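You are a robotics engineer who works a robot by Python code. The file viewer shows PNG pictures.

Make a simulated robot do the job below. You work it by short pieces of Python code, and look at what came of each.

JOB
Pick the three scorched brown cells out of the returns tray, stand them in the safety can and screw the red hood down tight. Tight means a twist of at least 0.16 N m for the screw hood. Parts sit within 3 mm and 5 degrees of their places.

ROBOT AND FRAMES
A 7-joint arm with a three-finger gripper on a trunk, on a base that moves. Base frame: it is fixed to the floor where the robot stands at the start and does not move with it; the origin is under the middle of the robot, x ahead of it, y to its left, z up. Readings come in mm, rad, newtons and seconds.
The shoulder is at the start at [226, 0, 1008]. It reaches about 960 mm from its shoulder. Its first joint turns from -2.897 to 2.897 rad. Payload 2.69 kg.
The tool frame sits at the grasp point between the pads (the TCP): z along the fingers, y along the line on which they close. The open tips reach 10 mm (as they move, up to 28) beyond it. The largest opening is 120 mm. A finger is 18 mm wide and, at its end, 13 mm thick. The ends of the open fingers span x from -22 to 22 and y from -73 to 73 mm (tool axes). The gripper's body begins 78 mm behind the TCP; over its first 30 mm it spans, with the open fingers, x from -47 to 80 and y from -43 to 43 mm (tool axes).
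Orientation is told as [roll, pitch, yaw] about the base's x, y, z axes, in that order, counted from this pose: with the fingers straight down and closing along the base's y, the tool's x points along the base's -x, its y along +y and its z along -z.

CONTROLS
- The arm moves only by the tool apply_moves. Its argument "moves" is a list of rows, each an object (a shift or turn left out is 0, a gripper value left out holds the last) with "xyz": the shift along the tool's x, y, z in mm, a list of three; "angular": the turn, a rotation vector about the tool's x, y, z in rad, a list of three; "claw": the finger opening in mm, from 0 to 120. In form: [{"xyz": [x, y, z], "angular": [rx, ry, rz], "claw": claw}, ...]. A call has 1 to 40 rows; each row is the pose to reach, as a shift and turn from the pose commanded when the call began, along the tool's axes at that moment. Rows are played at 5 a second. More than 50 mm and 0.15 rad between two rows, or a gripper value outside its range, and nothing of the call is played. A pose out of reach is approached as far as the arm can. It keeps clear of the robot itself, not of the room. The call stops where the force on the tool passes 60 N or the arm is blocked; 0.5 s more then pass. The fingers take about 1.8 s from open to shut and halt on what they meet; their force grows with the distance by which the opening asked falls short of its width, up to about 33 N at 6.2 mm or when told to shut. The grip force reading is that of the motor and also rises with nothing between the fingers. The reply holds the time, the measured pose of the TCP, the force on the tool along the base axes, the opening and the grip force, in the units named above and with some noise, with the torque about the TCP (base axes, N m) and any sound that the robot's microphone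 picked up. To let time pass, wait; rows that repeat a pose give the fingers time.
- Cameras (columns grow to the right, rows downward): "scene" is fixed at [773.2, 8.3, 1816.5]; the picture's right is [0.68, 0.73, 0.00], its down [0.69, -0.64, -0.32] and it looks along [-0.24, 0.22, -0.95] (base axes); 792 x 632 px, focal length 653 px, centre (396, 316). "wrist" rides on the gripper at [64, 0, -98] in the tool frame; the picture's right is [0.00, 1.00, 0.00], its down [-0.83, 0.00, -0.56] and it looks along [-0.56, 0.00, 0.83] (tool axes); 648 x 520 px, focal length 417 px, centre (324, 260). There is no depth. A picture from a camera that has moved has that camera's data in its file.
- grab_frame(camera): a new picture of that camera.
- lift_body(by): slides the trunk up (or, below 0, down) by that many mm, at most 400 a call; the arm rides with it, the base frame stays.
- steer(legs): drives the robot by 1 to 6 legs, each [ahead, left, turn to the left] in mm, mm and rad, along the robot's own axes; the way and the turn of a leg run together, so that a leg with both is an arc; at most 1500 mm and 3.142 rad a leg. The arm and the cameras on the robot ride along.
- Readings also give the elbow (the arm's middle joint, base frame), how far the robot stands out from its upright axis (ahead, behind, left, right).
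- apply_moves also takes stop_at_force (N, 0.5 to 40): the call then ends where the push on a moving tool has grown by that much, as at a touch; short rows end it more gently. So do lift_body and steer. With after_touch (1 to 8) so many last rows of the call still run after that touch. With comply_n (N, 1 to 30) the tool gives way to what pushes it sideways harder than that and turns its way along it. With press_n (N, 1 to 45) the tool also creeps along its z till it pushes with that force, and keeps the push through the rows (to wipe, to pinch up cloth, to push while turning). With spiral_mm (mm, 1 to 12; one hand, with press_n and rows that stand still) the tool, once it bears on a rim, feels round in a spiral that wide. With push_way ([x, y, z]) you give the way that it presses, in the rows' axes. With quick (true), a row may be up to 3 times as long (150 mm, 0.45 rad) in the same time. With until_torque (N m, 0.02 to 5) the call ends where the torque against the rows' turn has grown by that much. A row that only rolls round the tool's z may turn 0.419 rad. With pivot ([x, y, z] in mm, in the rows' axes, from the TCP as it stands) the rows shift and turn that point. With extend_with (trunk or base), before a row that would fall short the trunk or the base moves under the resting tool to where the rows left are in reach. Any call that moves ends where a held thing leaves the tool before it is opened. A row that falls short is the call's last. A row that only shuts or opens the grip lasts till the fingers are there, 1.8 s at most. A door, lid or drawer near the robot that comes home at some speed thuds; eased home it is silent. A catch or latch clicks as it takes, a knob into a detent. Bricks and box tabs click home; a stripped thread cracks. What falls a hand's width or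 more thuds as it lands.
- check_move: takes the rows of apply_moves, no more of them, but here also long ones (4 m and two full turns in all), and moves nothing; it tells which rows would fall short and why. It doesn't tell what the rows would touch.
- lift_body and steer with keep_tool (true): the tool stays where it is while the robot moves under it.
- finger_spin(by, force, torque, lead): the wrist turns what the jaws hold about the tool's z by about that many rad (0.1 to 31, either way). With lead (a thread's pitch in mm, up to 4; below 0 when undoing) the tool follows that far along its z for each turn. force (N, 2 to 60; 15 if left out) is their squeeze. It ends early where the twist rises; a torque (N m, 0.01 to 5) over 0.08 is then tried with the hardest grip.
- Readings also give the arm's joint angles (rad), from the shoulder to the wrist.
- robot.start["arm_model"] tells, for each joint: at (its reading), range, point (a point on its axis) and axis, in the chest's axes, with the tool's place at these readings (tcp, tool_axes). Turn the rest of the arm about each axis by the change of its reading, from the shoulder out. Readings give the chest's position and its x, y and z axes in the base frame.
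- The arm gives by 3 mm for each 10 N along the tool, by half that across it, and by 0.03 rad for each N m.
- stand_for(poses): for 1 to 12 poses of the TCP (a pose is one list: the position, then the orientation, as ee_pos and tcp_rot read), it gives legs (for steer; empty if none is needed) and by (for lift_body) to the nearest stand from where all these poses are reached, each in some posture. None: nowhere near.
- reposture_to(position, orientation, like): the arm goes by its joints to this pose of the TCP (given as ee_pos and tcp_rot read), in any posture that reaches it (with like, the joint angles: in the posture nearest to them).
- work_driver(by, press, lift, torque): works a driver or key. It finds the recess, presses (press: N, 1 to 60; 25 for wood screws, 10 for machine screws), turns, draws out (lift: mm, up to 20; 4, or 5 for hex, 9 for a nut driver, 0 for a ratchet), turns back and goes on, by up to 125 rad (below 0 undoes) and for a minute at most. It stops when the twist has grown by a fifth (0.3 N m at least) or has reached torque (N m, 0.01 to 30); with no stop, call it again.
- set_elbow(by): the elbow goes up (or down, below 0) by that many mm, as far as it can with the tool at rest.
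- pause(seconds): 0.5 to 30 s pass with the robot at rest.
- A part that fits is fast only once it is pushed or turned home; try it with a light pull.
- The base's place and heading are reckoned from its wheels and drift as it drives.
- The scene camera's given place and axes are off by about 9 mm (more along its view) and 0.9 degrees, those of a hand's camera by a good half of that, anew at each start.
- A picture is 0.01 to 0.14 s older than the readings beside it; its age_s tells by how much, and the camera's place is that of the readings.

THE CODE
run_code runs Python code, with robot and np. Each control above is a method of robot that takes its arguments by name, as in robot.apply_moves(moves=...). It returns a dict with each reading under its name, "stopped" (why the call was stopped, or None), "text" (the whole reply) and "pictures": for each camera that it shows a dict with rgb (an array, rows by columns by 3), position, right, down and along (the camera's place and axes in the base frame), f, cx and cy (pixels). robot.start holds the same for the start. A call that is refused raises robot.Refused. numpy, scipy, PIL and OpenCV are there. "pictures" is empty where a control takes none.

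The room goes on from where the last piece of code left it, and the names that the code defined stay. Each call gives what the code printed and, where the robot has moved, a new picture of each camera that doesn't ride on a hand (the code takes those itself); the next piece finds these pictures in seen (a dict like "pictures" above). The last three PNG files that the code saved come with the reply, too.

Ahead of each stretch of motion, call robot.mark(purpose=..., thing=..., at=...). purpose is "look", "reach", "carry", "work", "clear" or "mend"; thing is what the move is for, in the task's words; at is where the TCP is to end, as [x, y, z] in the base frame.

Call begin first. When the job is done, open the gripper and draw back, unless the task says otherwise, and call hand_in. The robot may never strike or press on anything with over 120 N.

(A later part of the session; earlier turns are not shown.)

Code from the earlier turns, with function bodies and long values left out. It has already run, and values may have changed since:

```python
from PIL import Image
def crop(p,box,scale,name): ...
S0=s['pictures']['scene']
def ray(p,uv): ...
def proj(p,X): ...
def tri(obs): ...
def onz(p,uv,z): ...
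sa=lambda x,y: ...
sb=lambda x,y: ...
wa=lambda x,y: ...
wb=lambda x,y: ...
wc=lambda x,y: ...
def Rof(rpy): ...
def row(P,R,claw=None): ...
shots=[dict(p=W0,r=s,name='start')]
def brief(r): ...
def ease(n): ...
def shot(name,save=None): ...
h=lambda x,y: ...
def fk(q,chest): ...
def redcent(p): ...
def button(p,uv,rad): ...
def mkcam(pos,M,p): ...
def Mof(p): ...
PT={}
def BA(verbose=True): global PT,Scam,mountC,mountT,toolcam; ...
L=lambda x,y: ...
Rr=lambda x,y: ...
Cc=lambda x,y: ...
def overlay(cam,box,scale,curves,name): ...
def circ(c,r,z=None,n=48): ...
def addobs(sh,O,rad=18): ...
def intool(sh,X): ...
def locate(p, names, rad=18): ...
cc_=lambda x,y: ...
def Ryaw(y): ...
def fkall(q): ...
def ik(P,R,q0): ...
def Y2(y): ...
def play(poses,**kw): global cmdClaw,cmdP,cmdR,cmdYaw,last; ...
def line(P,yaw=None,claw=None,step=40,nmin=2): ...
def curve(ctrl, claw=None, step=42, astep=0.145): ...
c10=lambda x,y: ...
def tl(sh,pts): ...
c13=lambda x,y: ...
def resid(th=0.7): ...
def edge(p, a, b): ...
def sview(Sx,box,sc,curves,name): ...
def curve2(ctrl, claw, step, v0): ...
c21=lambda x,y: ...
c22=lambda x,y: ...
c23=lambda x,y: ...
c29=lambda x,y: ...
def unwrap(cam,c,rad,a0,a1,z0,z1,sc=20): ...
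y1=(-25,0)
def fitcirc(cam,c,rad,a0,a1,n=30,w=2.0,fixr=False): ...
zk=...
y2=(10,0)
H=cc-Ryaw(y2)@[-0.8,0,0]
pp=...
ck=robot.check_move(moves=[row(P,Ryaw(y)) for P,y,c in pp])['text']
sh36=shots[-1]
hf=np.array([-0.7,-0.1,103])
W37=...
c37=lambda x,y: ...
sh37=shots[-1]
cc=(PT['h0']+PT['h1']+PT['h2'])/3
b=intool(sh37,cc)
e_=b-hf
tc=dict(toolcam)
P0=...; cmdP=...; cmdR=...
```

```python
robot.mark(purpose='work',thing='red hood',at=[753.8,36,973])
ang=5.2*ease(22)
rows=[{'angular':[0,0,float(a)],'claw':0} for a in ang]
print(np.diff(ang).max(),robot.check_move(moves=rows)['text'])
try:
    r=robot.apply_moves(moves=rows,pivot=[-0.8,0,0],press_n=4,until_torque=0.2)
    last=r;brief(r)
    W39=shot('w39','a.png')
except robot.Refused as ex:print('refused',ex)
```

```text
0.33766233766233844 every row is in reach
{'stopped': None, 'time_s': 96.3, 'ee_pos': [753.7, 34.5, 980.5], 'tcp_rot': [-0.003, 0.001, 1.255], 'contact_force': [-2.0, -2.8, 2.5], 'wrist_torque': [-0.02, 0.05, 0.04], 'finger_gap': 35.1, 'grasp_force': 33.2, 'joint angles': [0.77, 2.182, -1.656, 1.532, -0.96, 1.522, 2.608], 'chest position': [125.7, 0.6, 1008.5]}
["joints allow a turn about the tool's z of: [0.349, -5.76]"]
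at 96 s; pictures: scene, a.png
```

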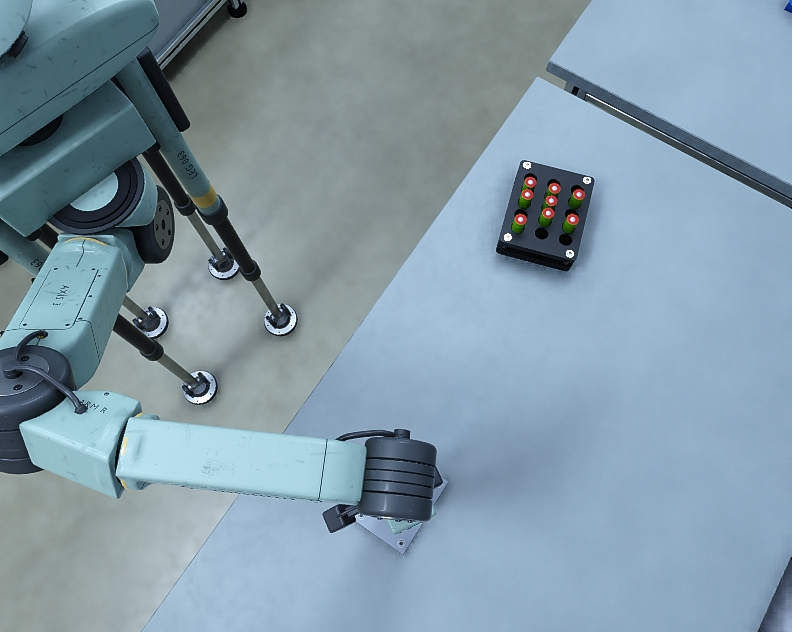

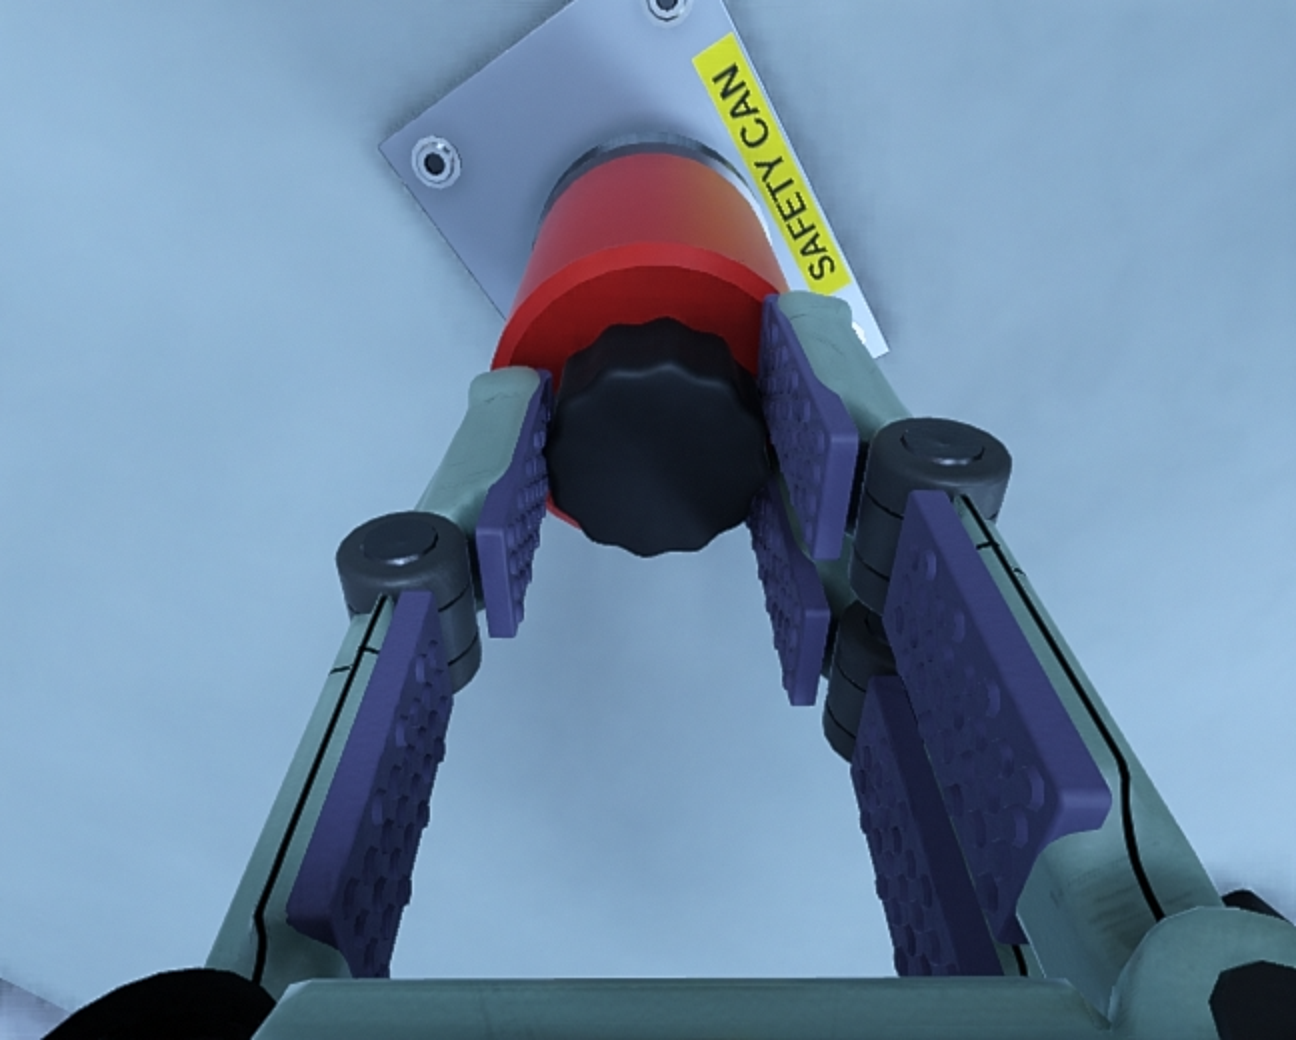

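```python
sh_=[-0.6,0,-1.2]
r=robot.apply_moves(moves=[{'xyz':[0,0,-1.2],'claw':44}]*2+[{'xyz':[0,0,-1.2],'angular':[0,0,-float(a)],'claw':44} for a in 5.2*ease(19)]);last=r;brief(r)
W40=shot('w40');crop(W40,(195,5,455,305),4,'a.png')
tc['rgb']=W40['rgb'];zk2=r['ee_pos'][2]-980.5+zk
print(zk2,'shoulder',fitcirc(tc,[0,0,zk2+16.5],26.9,-70,55,w=1.5),'foot',fitcirc(tc,[0,0,zk2+89.5],29.6,-55,55,fixr=True))
```

```text
{'stopped': None, 'time_s': 100.7, 'ee_pos': [754.3, 35.4, 979.1], 'tcp_rot': [0.001, 0.002, 0.175], 'contact_force': [0.1, -0.7, 0.5], 'wrist_torque': [-0.03, 0.03, -0.01], 'finger_gap': 43.8, 'grasp_force': 0.0, 'joint angles': [0.735, 1.838, -1.309, 1.527, -1.304, 1.834, -2.452], 'chest position': [126.0, 0.7, 1009.1]}
["joints allow a turn about the tool's z of: [5.585, -0.524]"]
12.100000000000023 shoulder (array([ 1.47,  0.31, 26.36]), 0.06) foot (array([ 0.71,  0.15, 29.6 ]), 0.06)
at 101 s; pictures: scene, a.png
```

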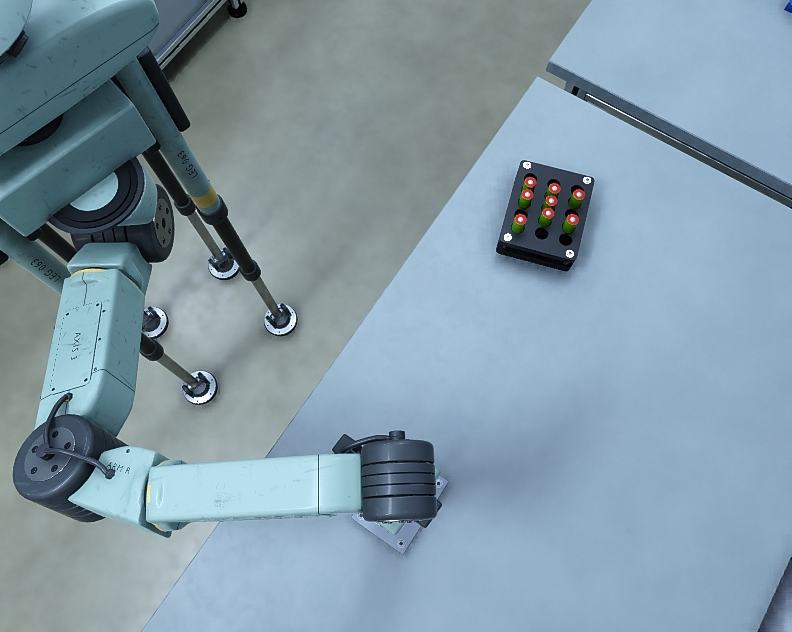

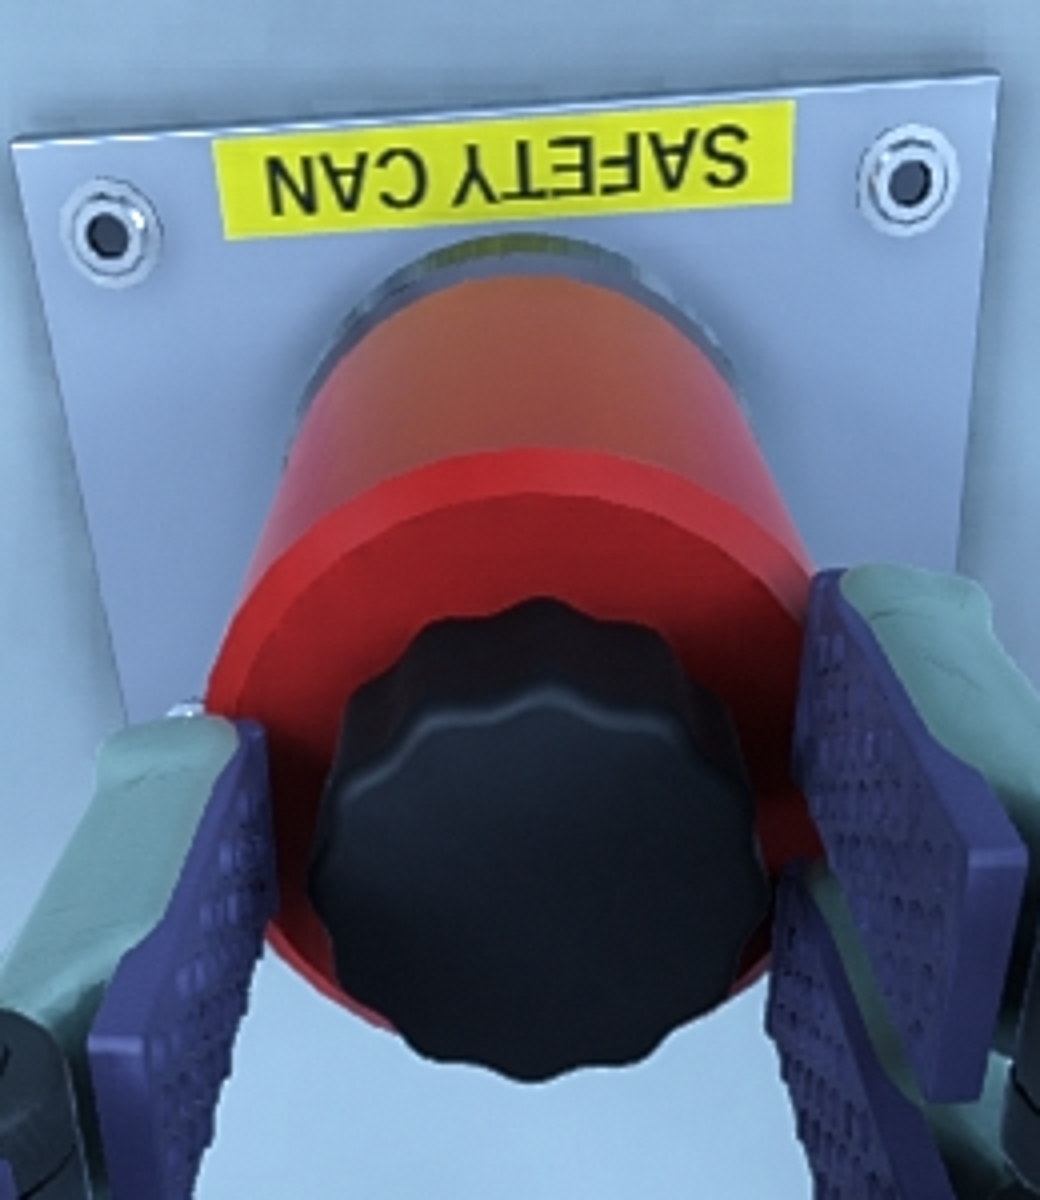

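```python
r=robot.apply_moves(moves=[{'xyz':[0.5,0,0],'claw':40},{'xyz':[0.5,0,0],'claw':31}]);last=r;brief(r)
rows=[{'angular':[0,0,float(a)]} for a in 5.0*ease(24)]
r=robot.apply_moves(moves=rows,press_n=4,until_torque=0.15);last=r;brief(r)
W41=shot('w41');crop(W41,(195,5,455,305),4,'a.png')
```

```text
{'stopped': None, 'time_s': 101.9, 'ee_pos': [754.7, 34.1, 981.5], 'tcp_rot': [0.003, 0.0, 0.175], 'contact_force': [2.8, 1.5, -0.3], 'wrist_torque': [-0.02, 0.0, 0.01], 'finger_gap': 34.8, 'grasp_force': 18.2, 'joint angles': [0.735, 1.838, -1.307, 1.529, -1.302, 1.834, -2.452], 'chest position': [126.2, 0.8, 1009.1]}
["joints allow a turn about the tool's z of: [5.585, -0.524]"]
{'stopped': None, 'time_s': 107.2, 'ee_pos': [753.2, 35.8, 978.6], 'tcp_rot': [-0.002, -0.005, 1.455], 'contact_force': [1.1, 2.7, 3.9], 'wrist_torque': [0.0, 0.0, 0.01], 'finger_gap': 34.8, 'grasp_force': 18.1, 'joint angles': [0.77, 2.182, -1.662, 1.534, -0.953, 1.511, 2.405], 'chest position': [125.8, 0.9, 1009.2]}
["joints allow a turn about the tool's z of: [0.524, -5.585]"]
at 107 s; pictures: scene, a.png
```

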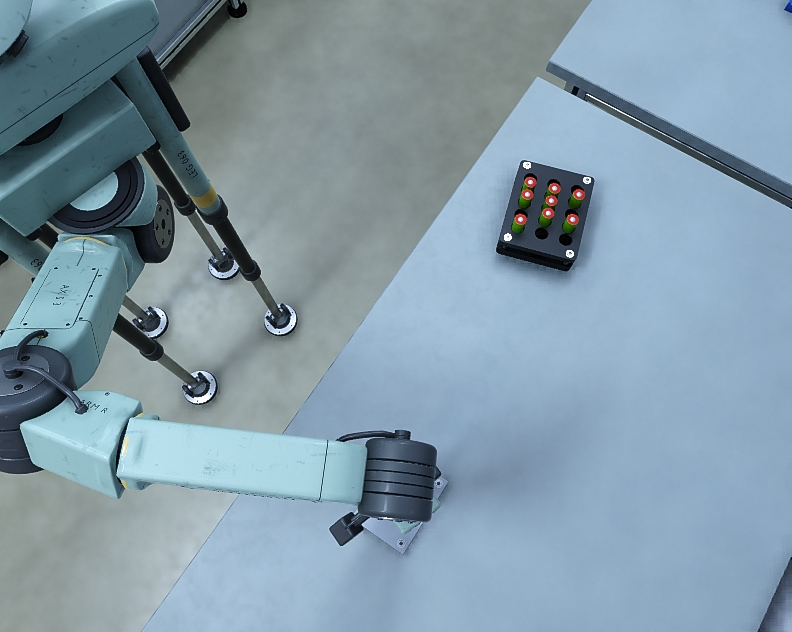

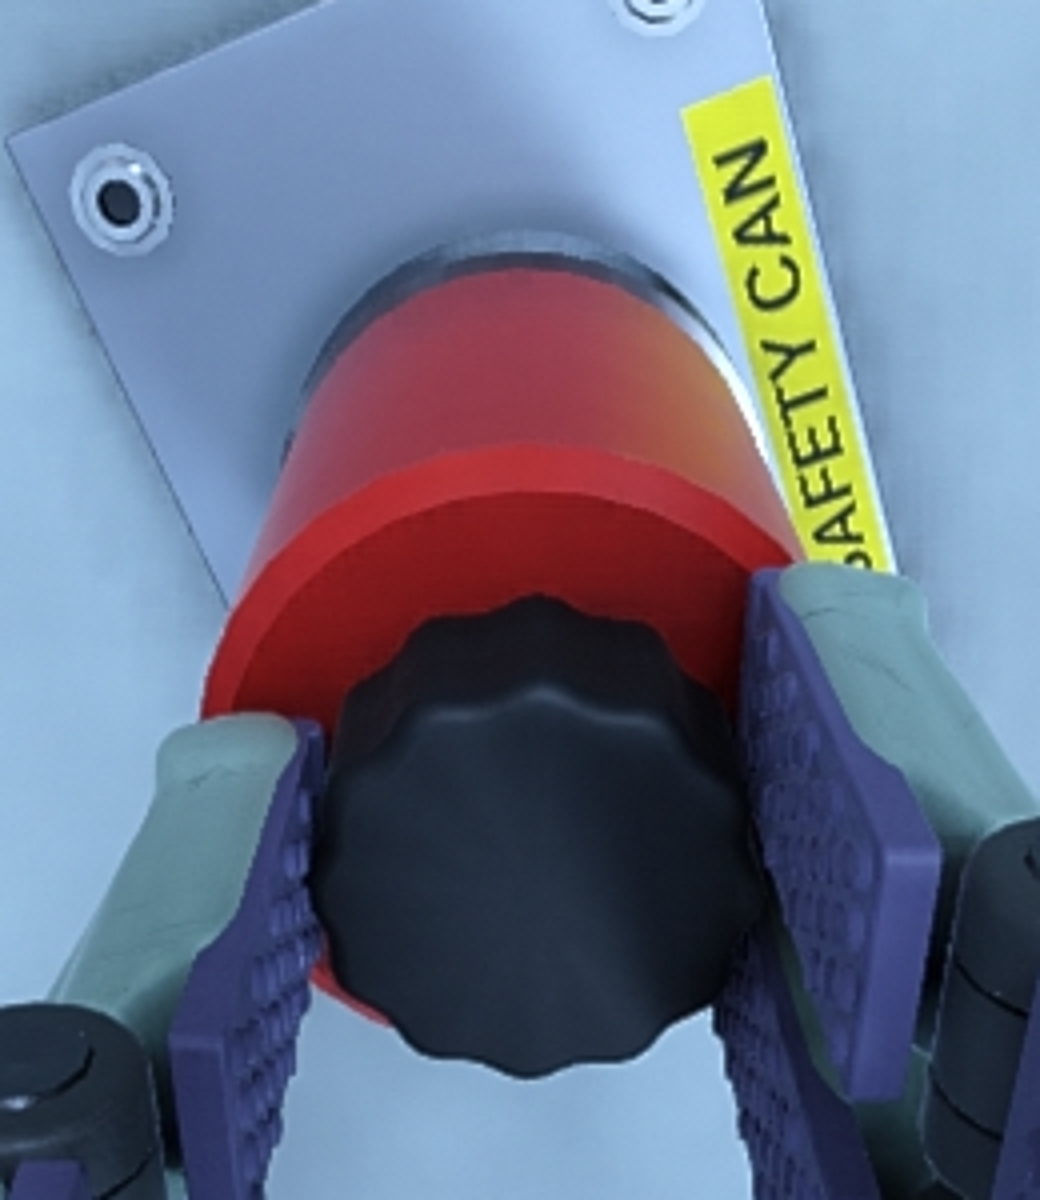

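```python
r=robot.apply_moves(moves=[{'xyz':[0,0,-0.6],'claw':43}]*2+[{'xyz':[0,0,-0.6],'angular':[0,0,-float(a)],'claw':43} for a in 4.2*ease(15)]);last=r;brief(r)
W42=shot('w42');crop(W42,(195,5,455,305),4,'b.png')
r=robot.finger_spin(by=14,force=18,torque=0.25,lead=3);last=r;print(r['text'])
W43=shot('w43');crop(W43,(195,5,455,305),4,'a.png')
```

```text
{'stopped': None, 'time_s': 111.7, 'ee_pos': [755.2, 33.7, 977.7], 'tcp_rot': [-0.003, 0.001, -0.624], 'contact_force': [0.7, -0.1, -0.8], 'wrist_torque': [0.0, 0.0, -0.01], 'finger_gap': 42.5, 'grasp_force': 0.0, 'joint angles': [0.744, 1.862, -1.342, 1.532, -1.279, 1.803, -1.662], 'chest position': [124.7, 0.4, 1009.1]}
["joints allow a turn about the tool's z of: [4.712, -1.396]"]
time_s: 135.1
ee_pos: [753.8, 35.3, 974.3]
tcp_rot: [-0.003, 0.004, -1.876]
contact_force: [-0.3, 0.1, 1.0]
mean force: [-0.05, -0.09, -0.13]
wrist_torque: [0.01, 0.01, -0.05]
finger_gap: 53.3
grasp_force: 0.1
joint angles: [0.747, 1.862, -1.347, 1.539, -1.274, 1.792, -0.407]
elbow: [502.4, -205.7, 1120.1]
trunk travel left (down, up): [-586.0, 27.0]
robot x, y, heading: [-1.6, 4.7, -0.001]
stands out: [806.0, 306.0, 306.0, 306.0]
chest position: [124.6, 0.4, 1009.1]
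chest axes: [[1.0, 0.0, 0.0], [0.0, 1.0, 0.0], [0.0, 0.0, 1.0]]
fingers rolled: 8.57
strokes: 5
stopped: the twist at the wrist rose to the torque asked for
at 135 s; pictures: scene, b.png, a.png
```

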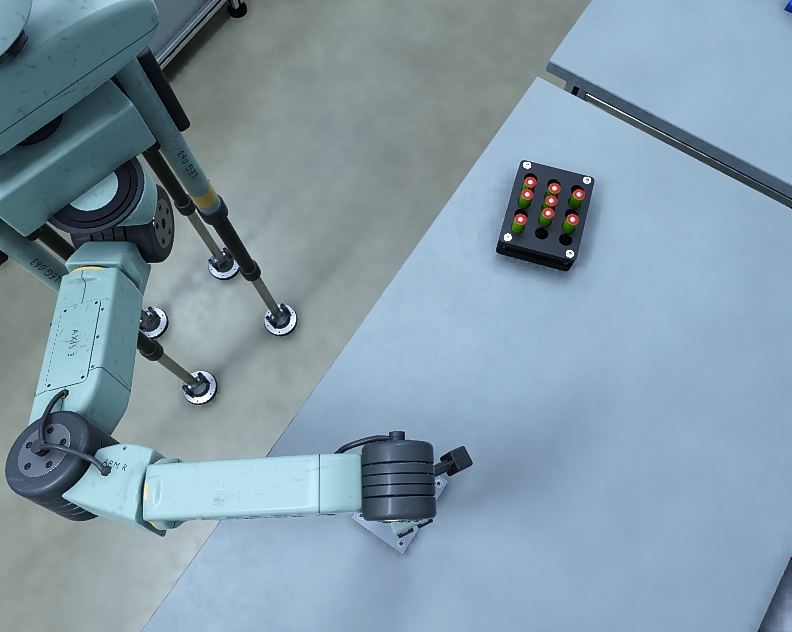

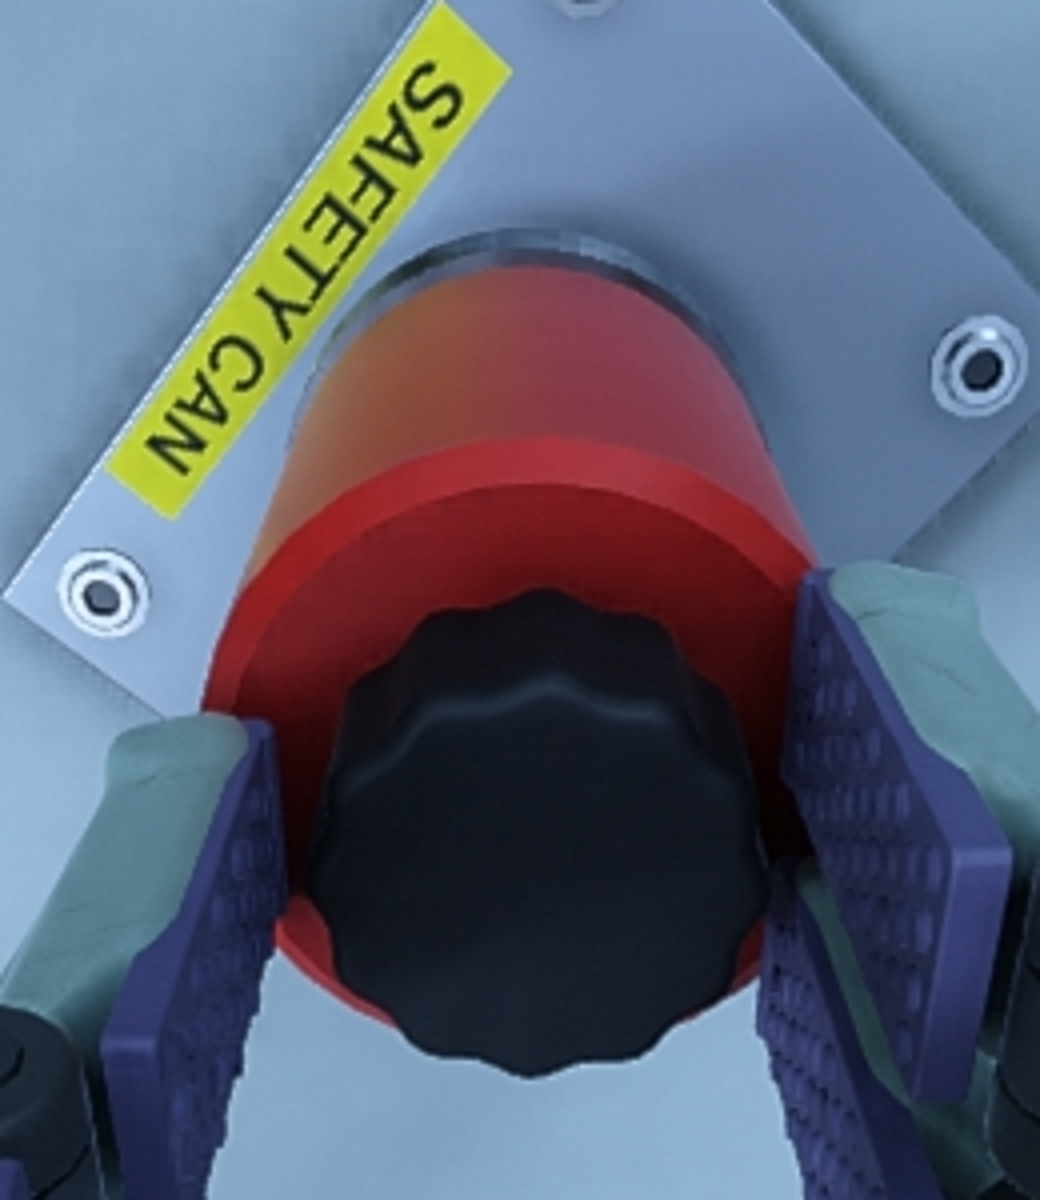

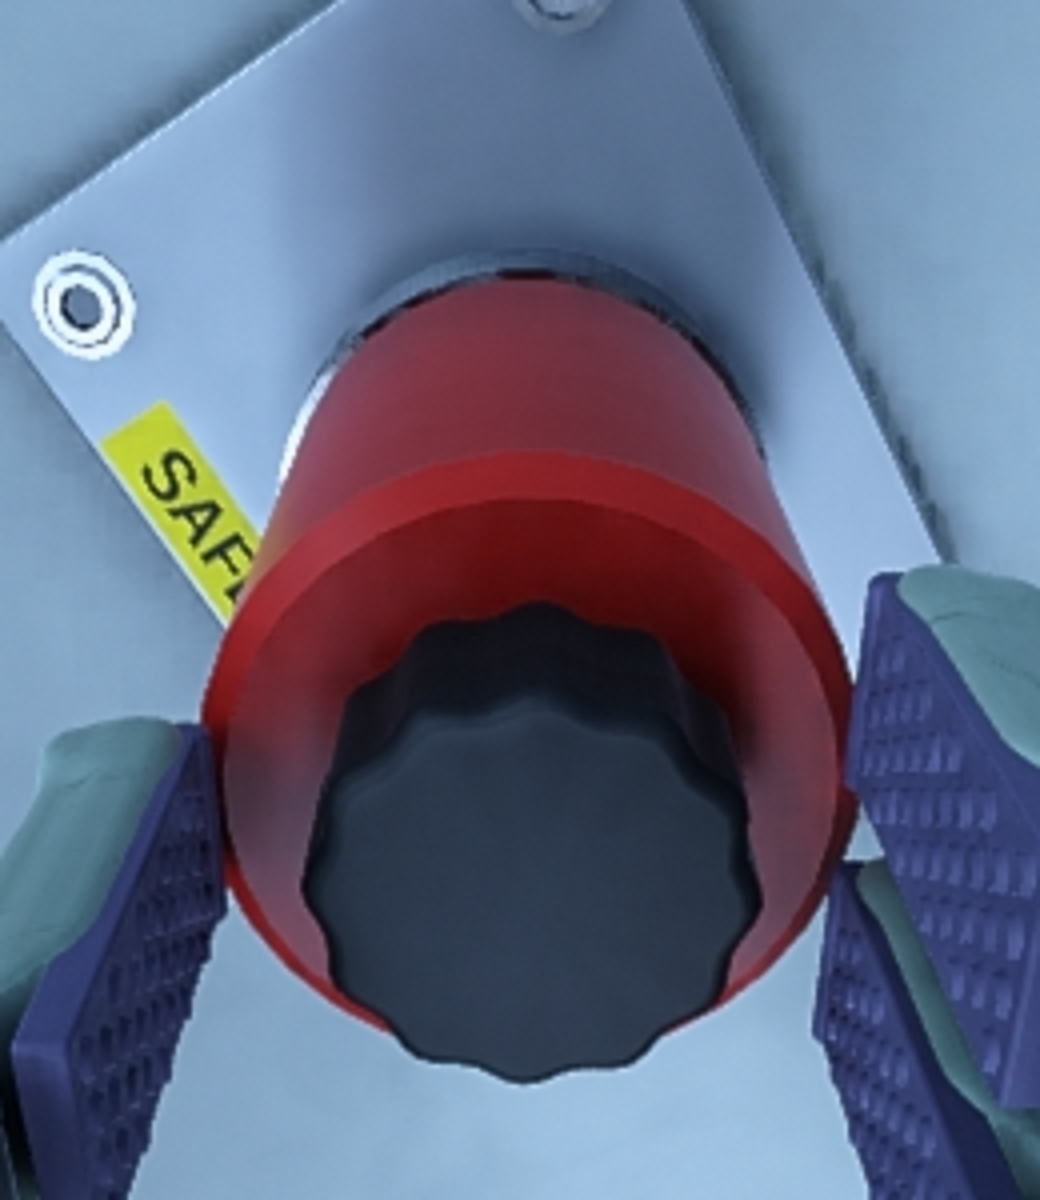

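```python
cmdP=np.array(r['ee_pos']);yy=(np.degrees(r['tcp_rot'][2]),0);cmdYaw=Y2(yy);cmdR=Ryaw(yy)
robot.mark(purpose='clear',thing='red hood',at=[730,220,1030])
r=play(curve([(cmdP+[0,0,30],yy),(cmdP+[0,0,60],yy),([730,220,1030],yy)],claw=lambda u:54 if u<0.2 else 120,step=36))
W44=shot('w44','a.png')
R_=Rof(r['tcp_rot']);cam=mkcam(np.array(r['ee_pos'])+R_@mountT,R_@mountC,W44)
u,v=proj(cam,[cc[0],cc[1],900]).astype(int);crop(W44,(u-80,v-85,u+80,v+85),6,'b.png')
Sx=robot.grab_frame(camera='scene')['pictures']['scene']
im=np.vstack([np.hstack([S0['rgb'][150:280,485:615],Sx['rgb'][150:280,485:615]]),np.hstack([S0['rgb'][435:565,335:465],Sx['rgb'][435:565,335:465]])]);Image.fromarray(im).resize((1040,1040),Image.BICUBIC).save('c.png')
```

```text
{'stopped': None, 'time_s': 137.4, 'ee_pos': [730.4, 218.3, 1030.9], 'tcp_rot': [-0.003, 0.004, -1.875], 'contact_force': [-0.6, 0.1, 0.4], 'wrist_torque': [0.01, 0.03, 0.02], 'finger_gap': 120.0, 'grasp_force': 0.0, 'joint angles': [0.335, 1.986, -1.381, 1.349, -1.189, 1.829, -0.161], 'chest position': [124.5, 0.4, 1009.1]}
["joints allow a turn about the tool's z of: [3.142, -2.793]"]
elbow [544.1, -72.2, 1157.7] cmd [ 730.  220. 1030.]
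at 137 s; pictures: scene, a.png, b.png, c.png
```

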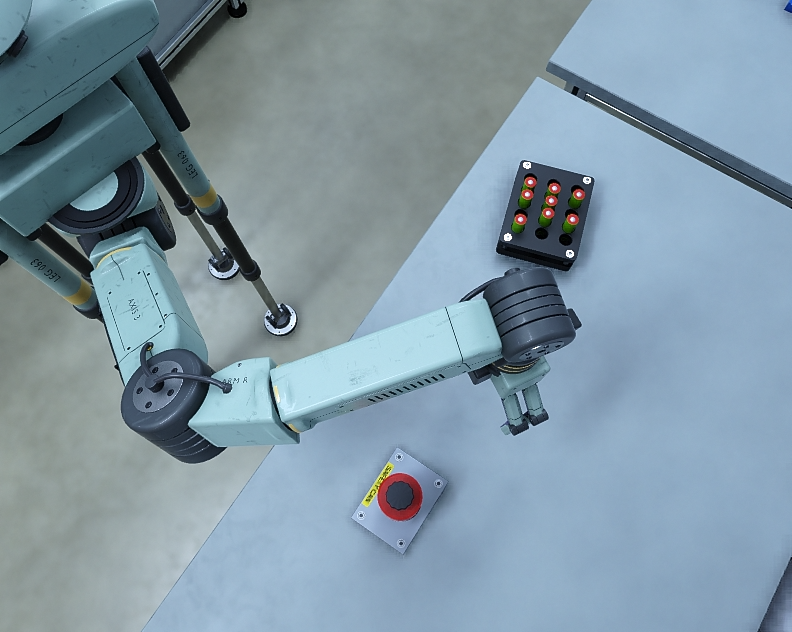

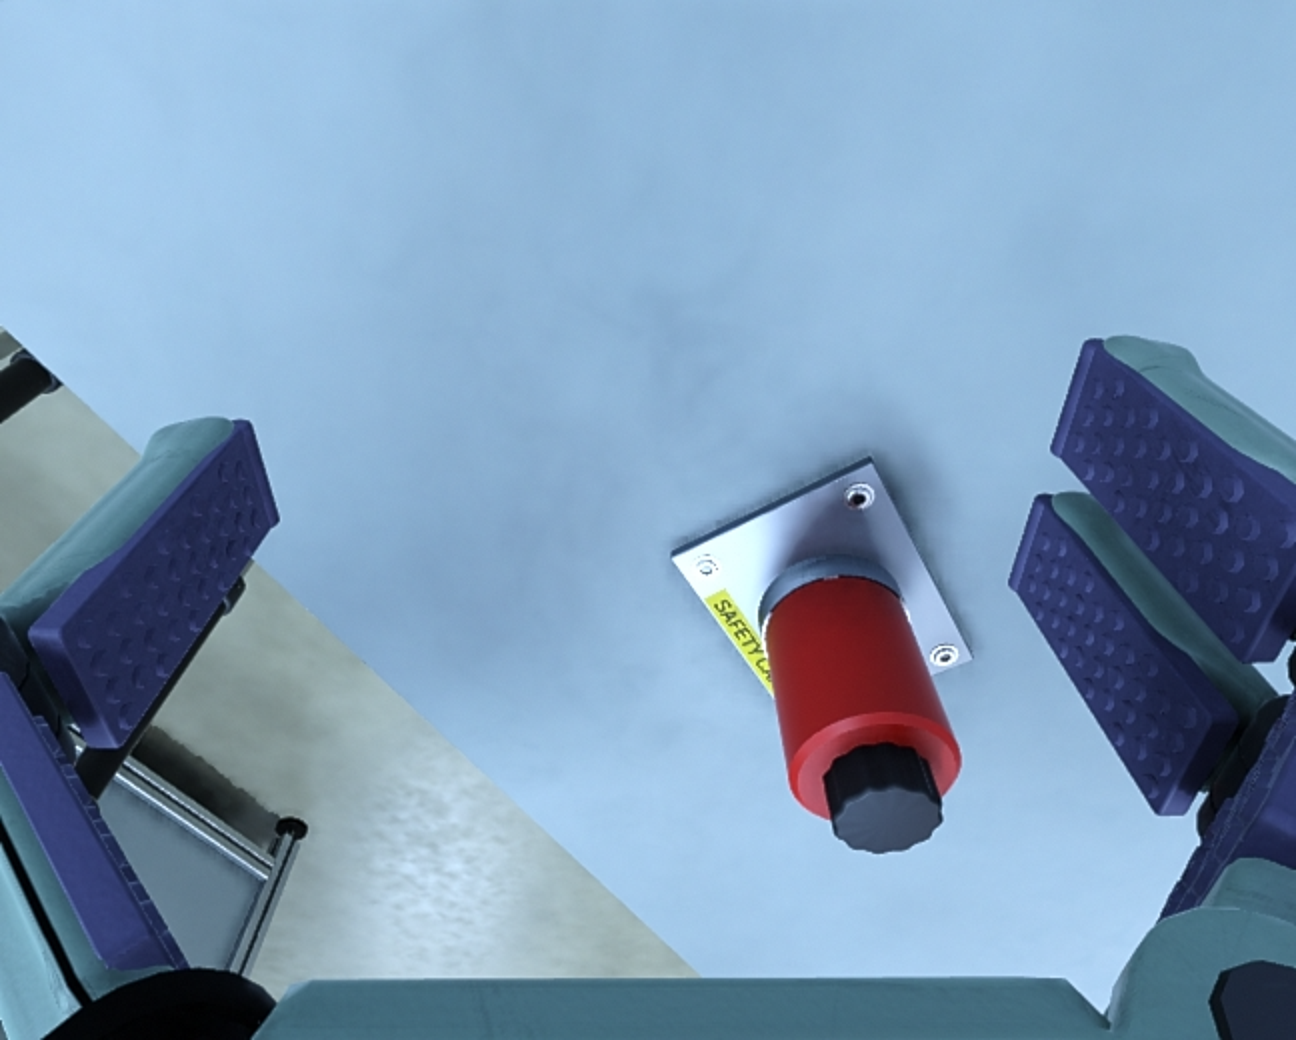

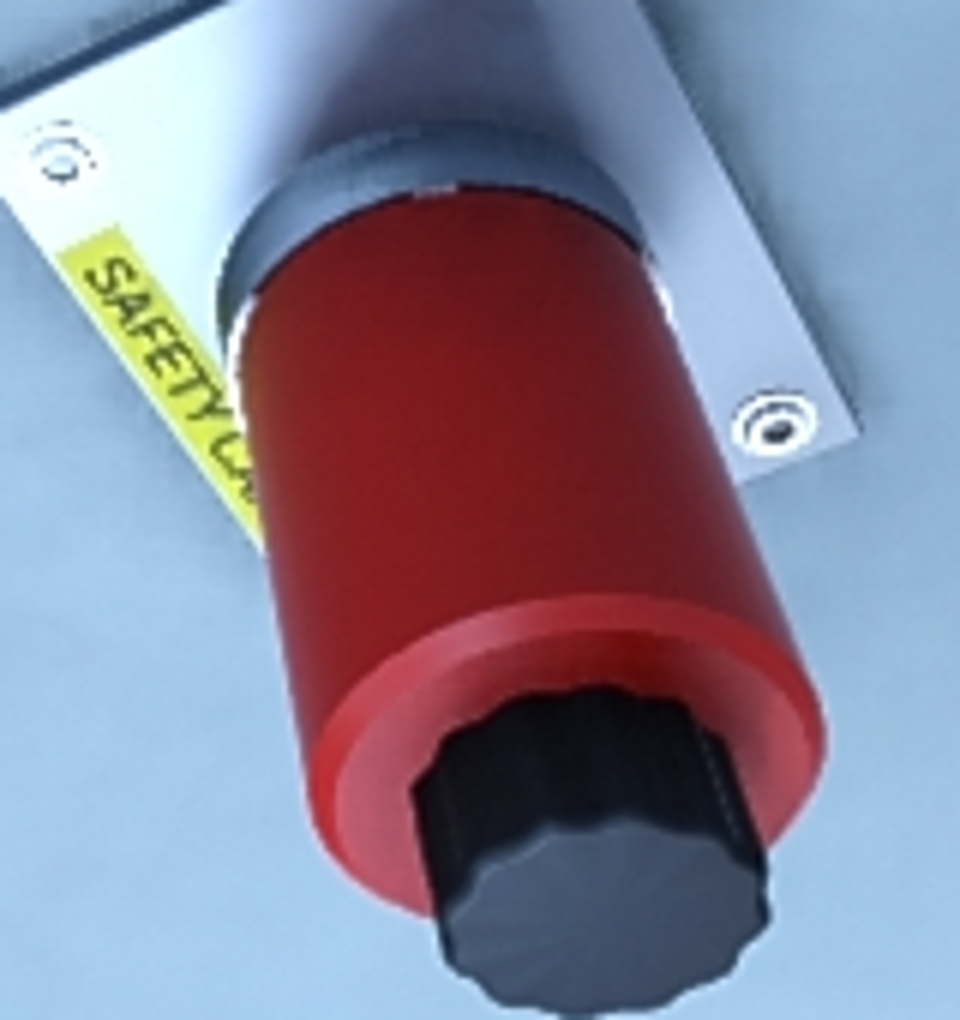

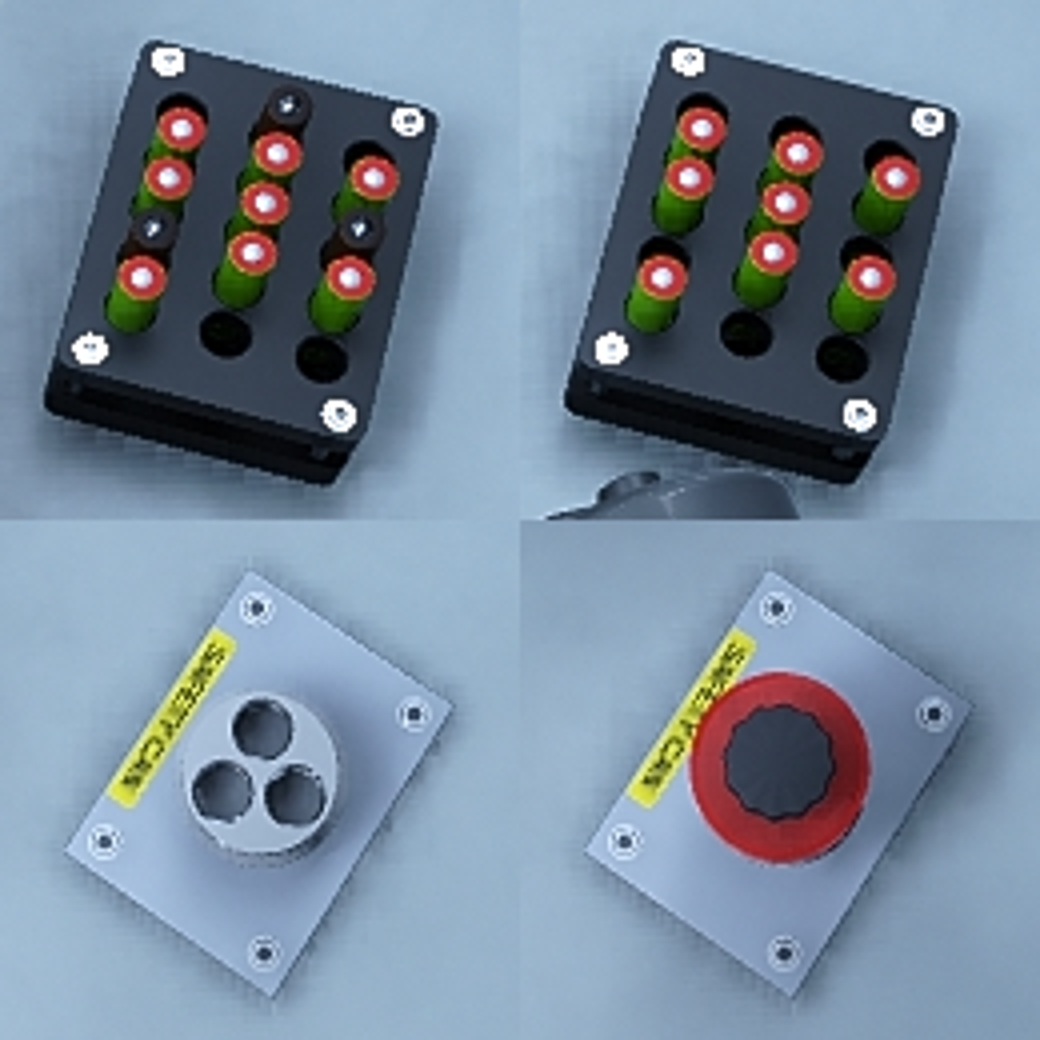

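Request:
hand_in()

```text
Handed in.
```

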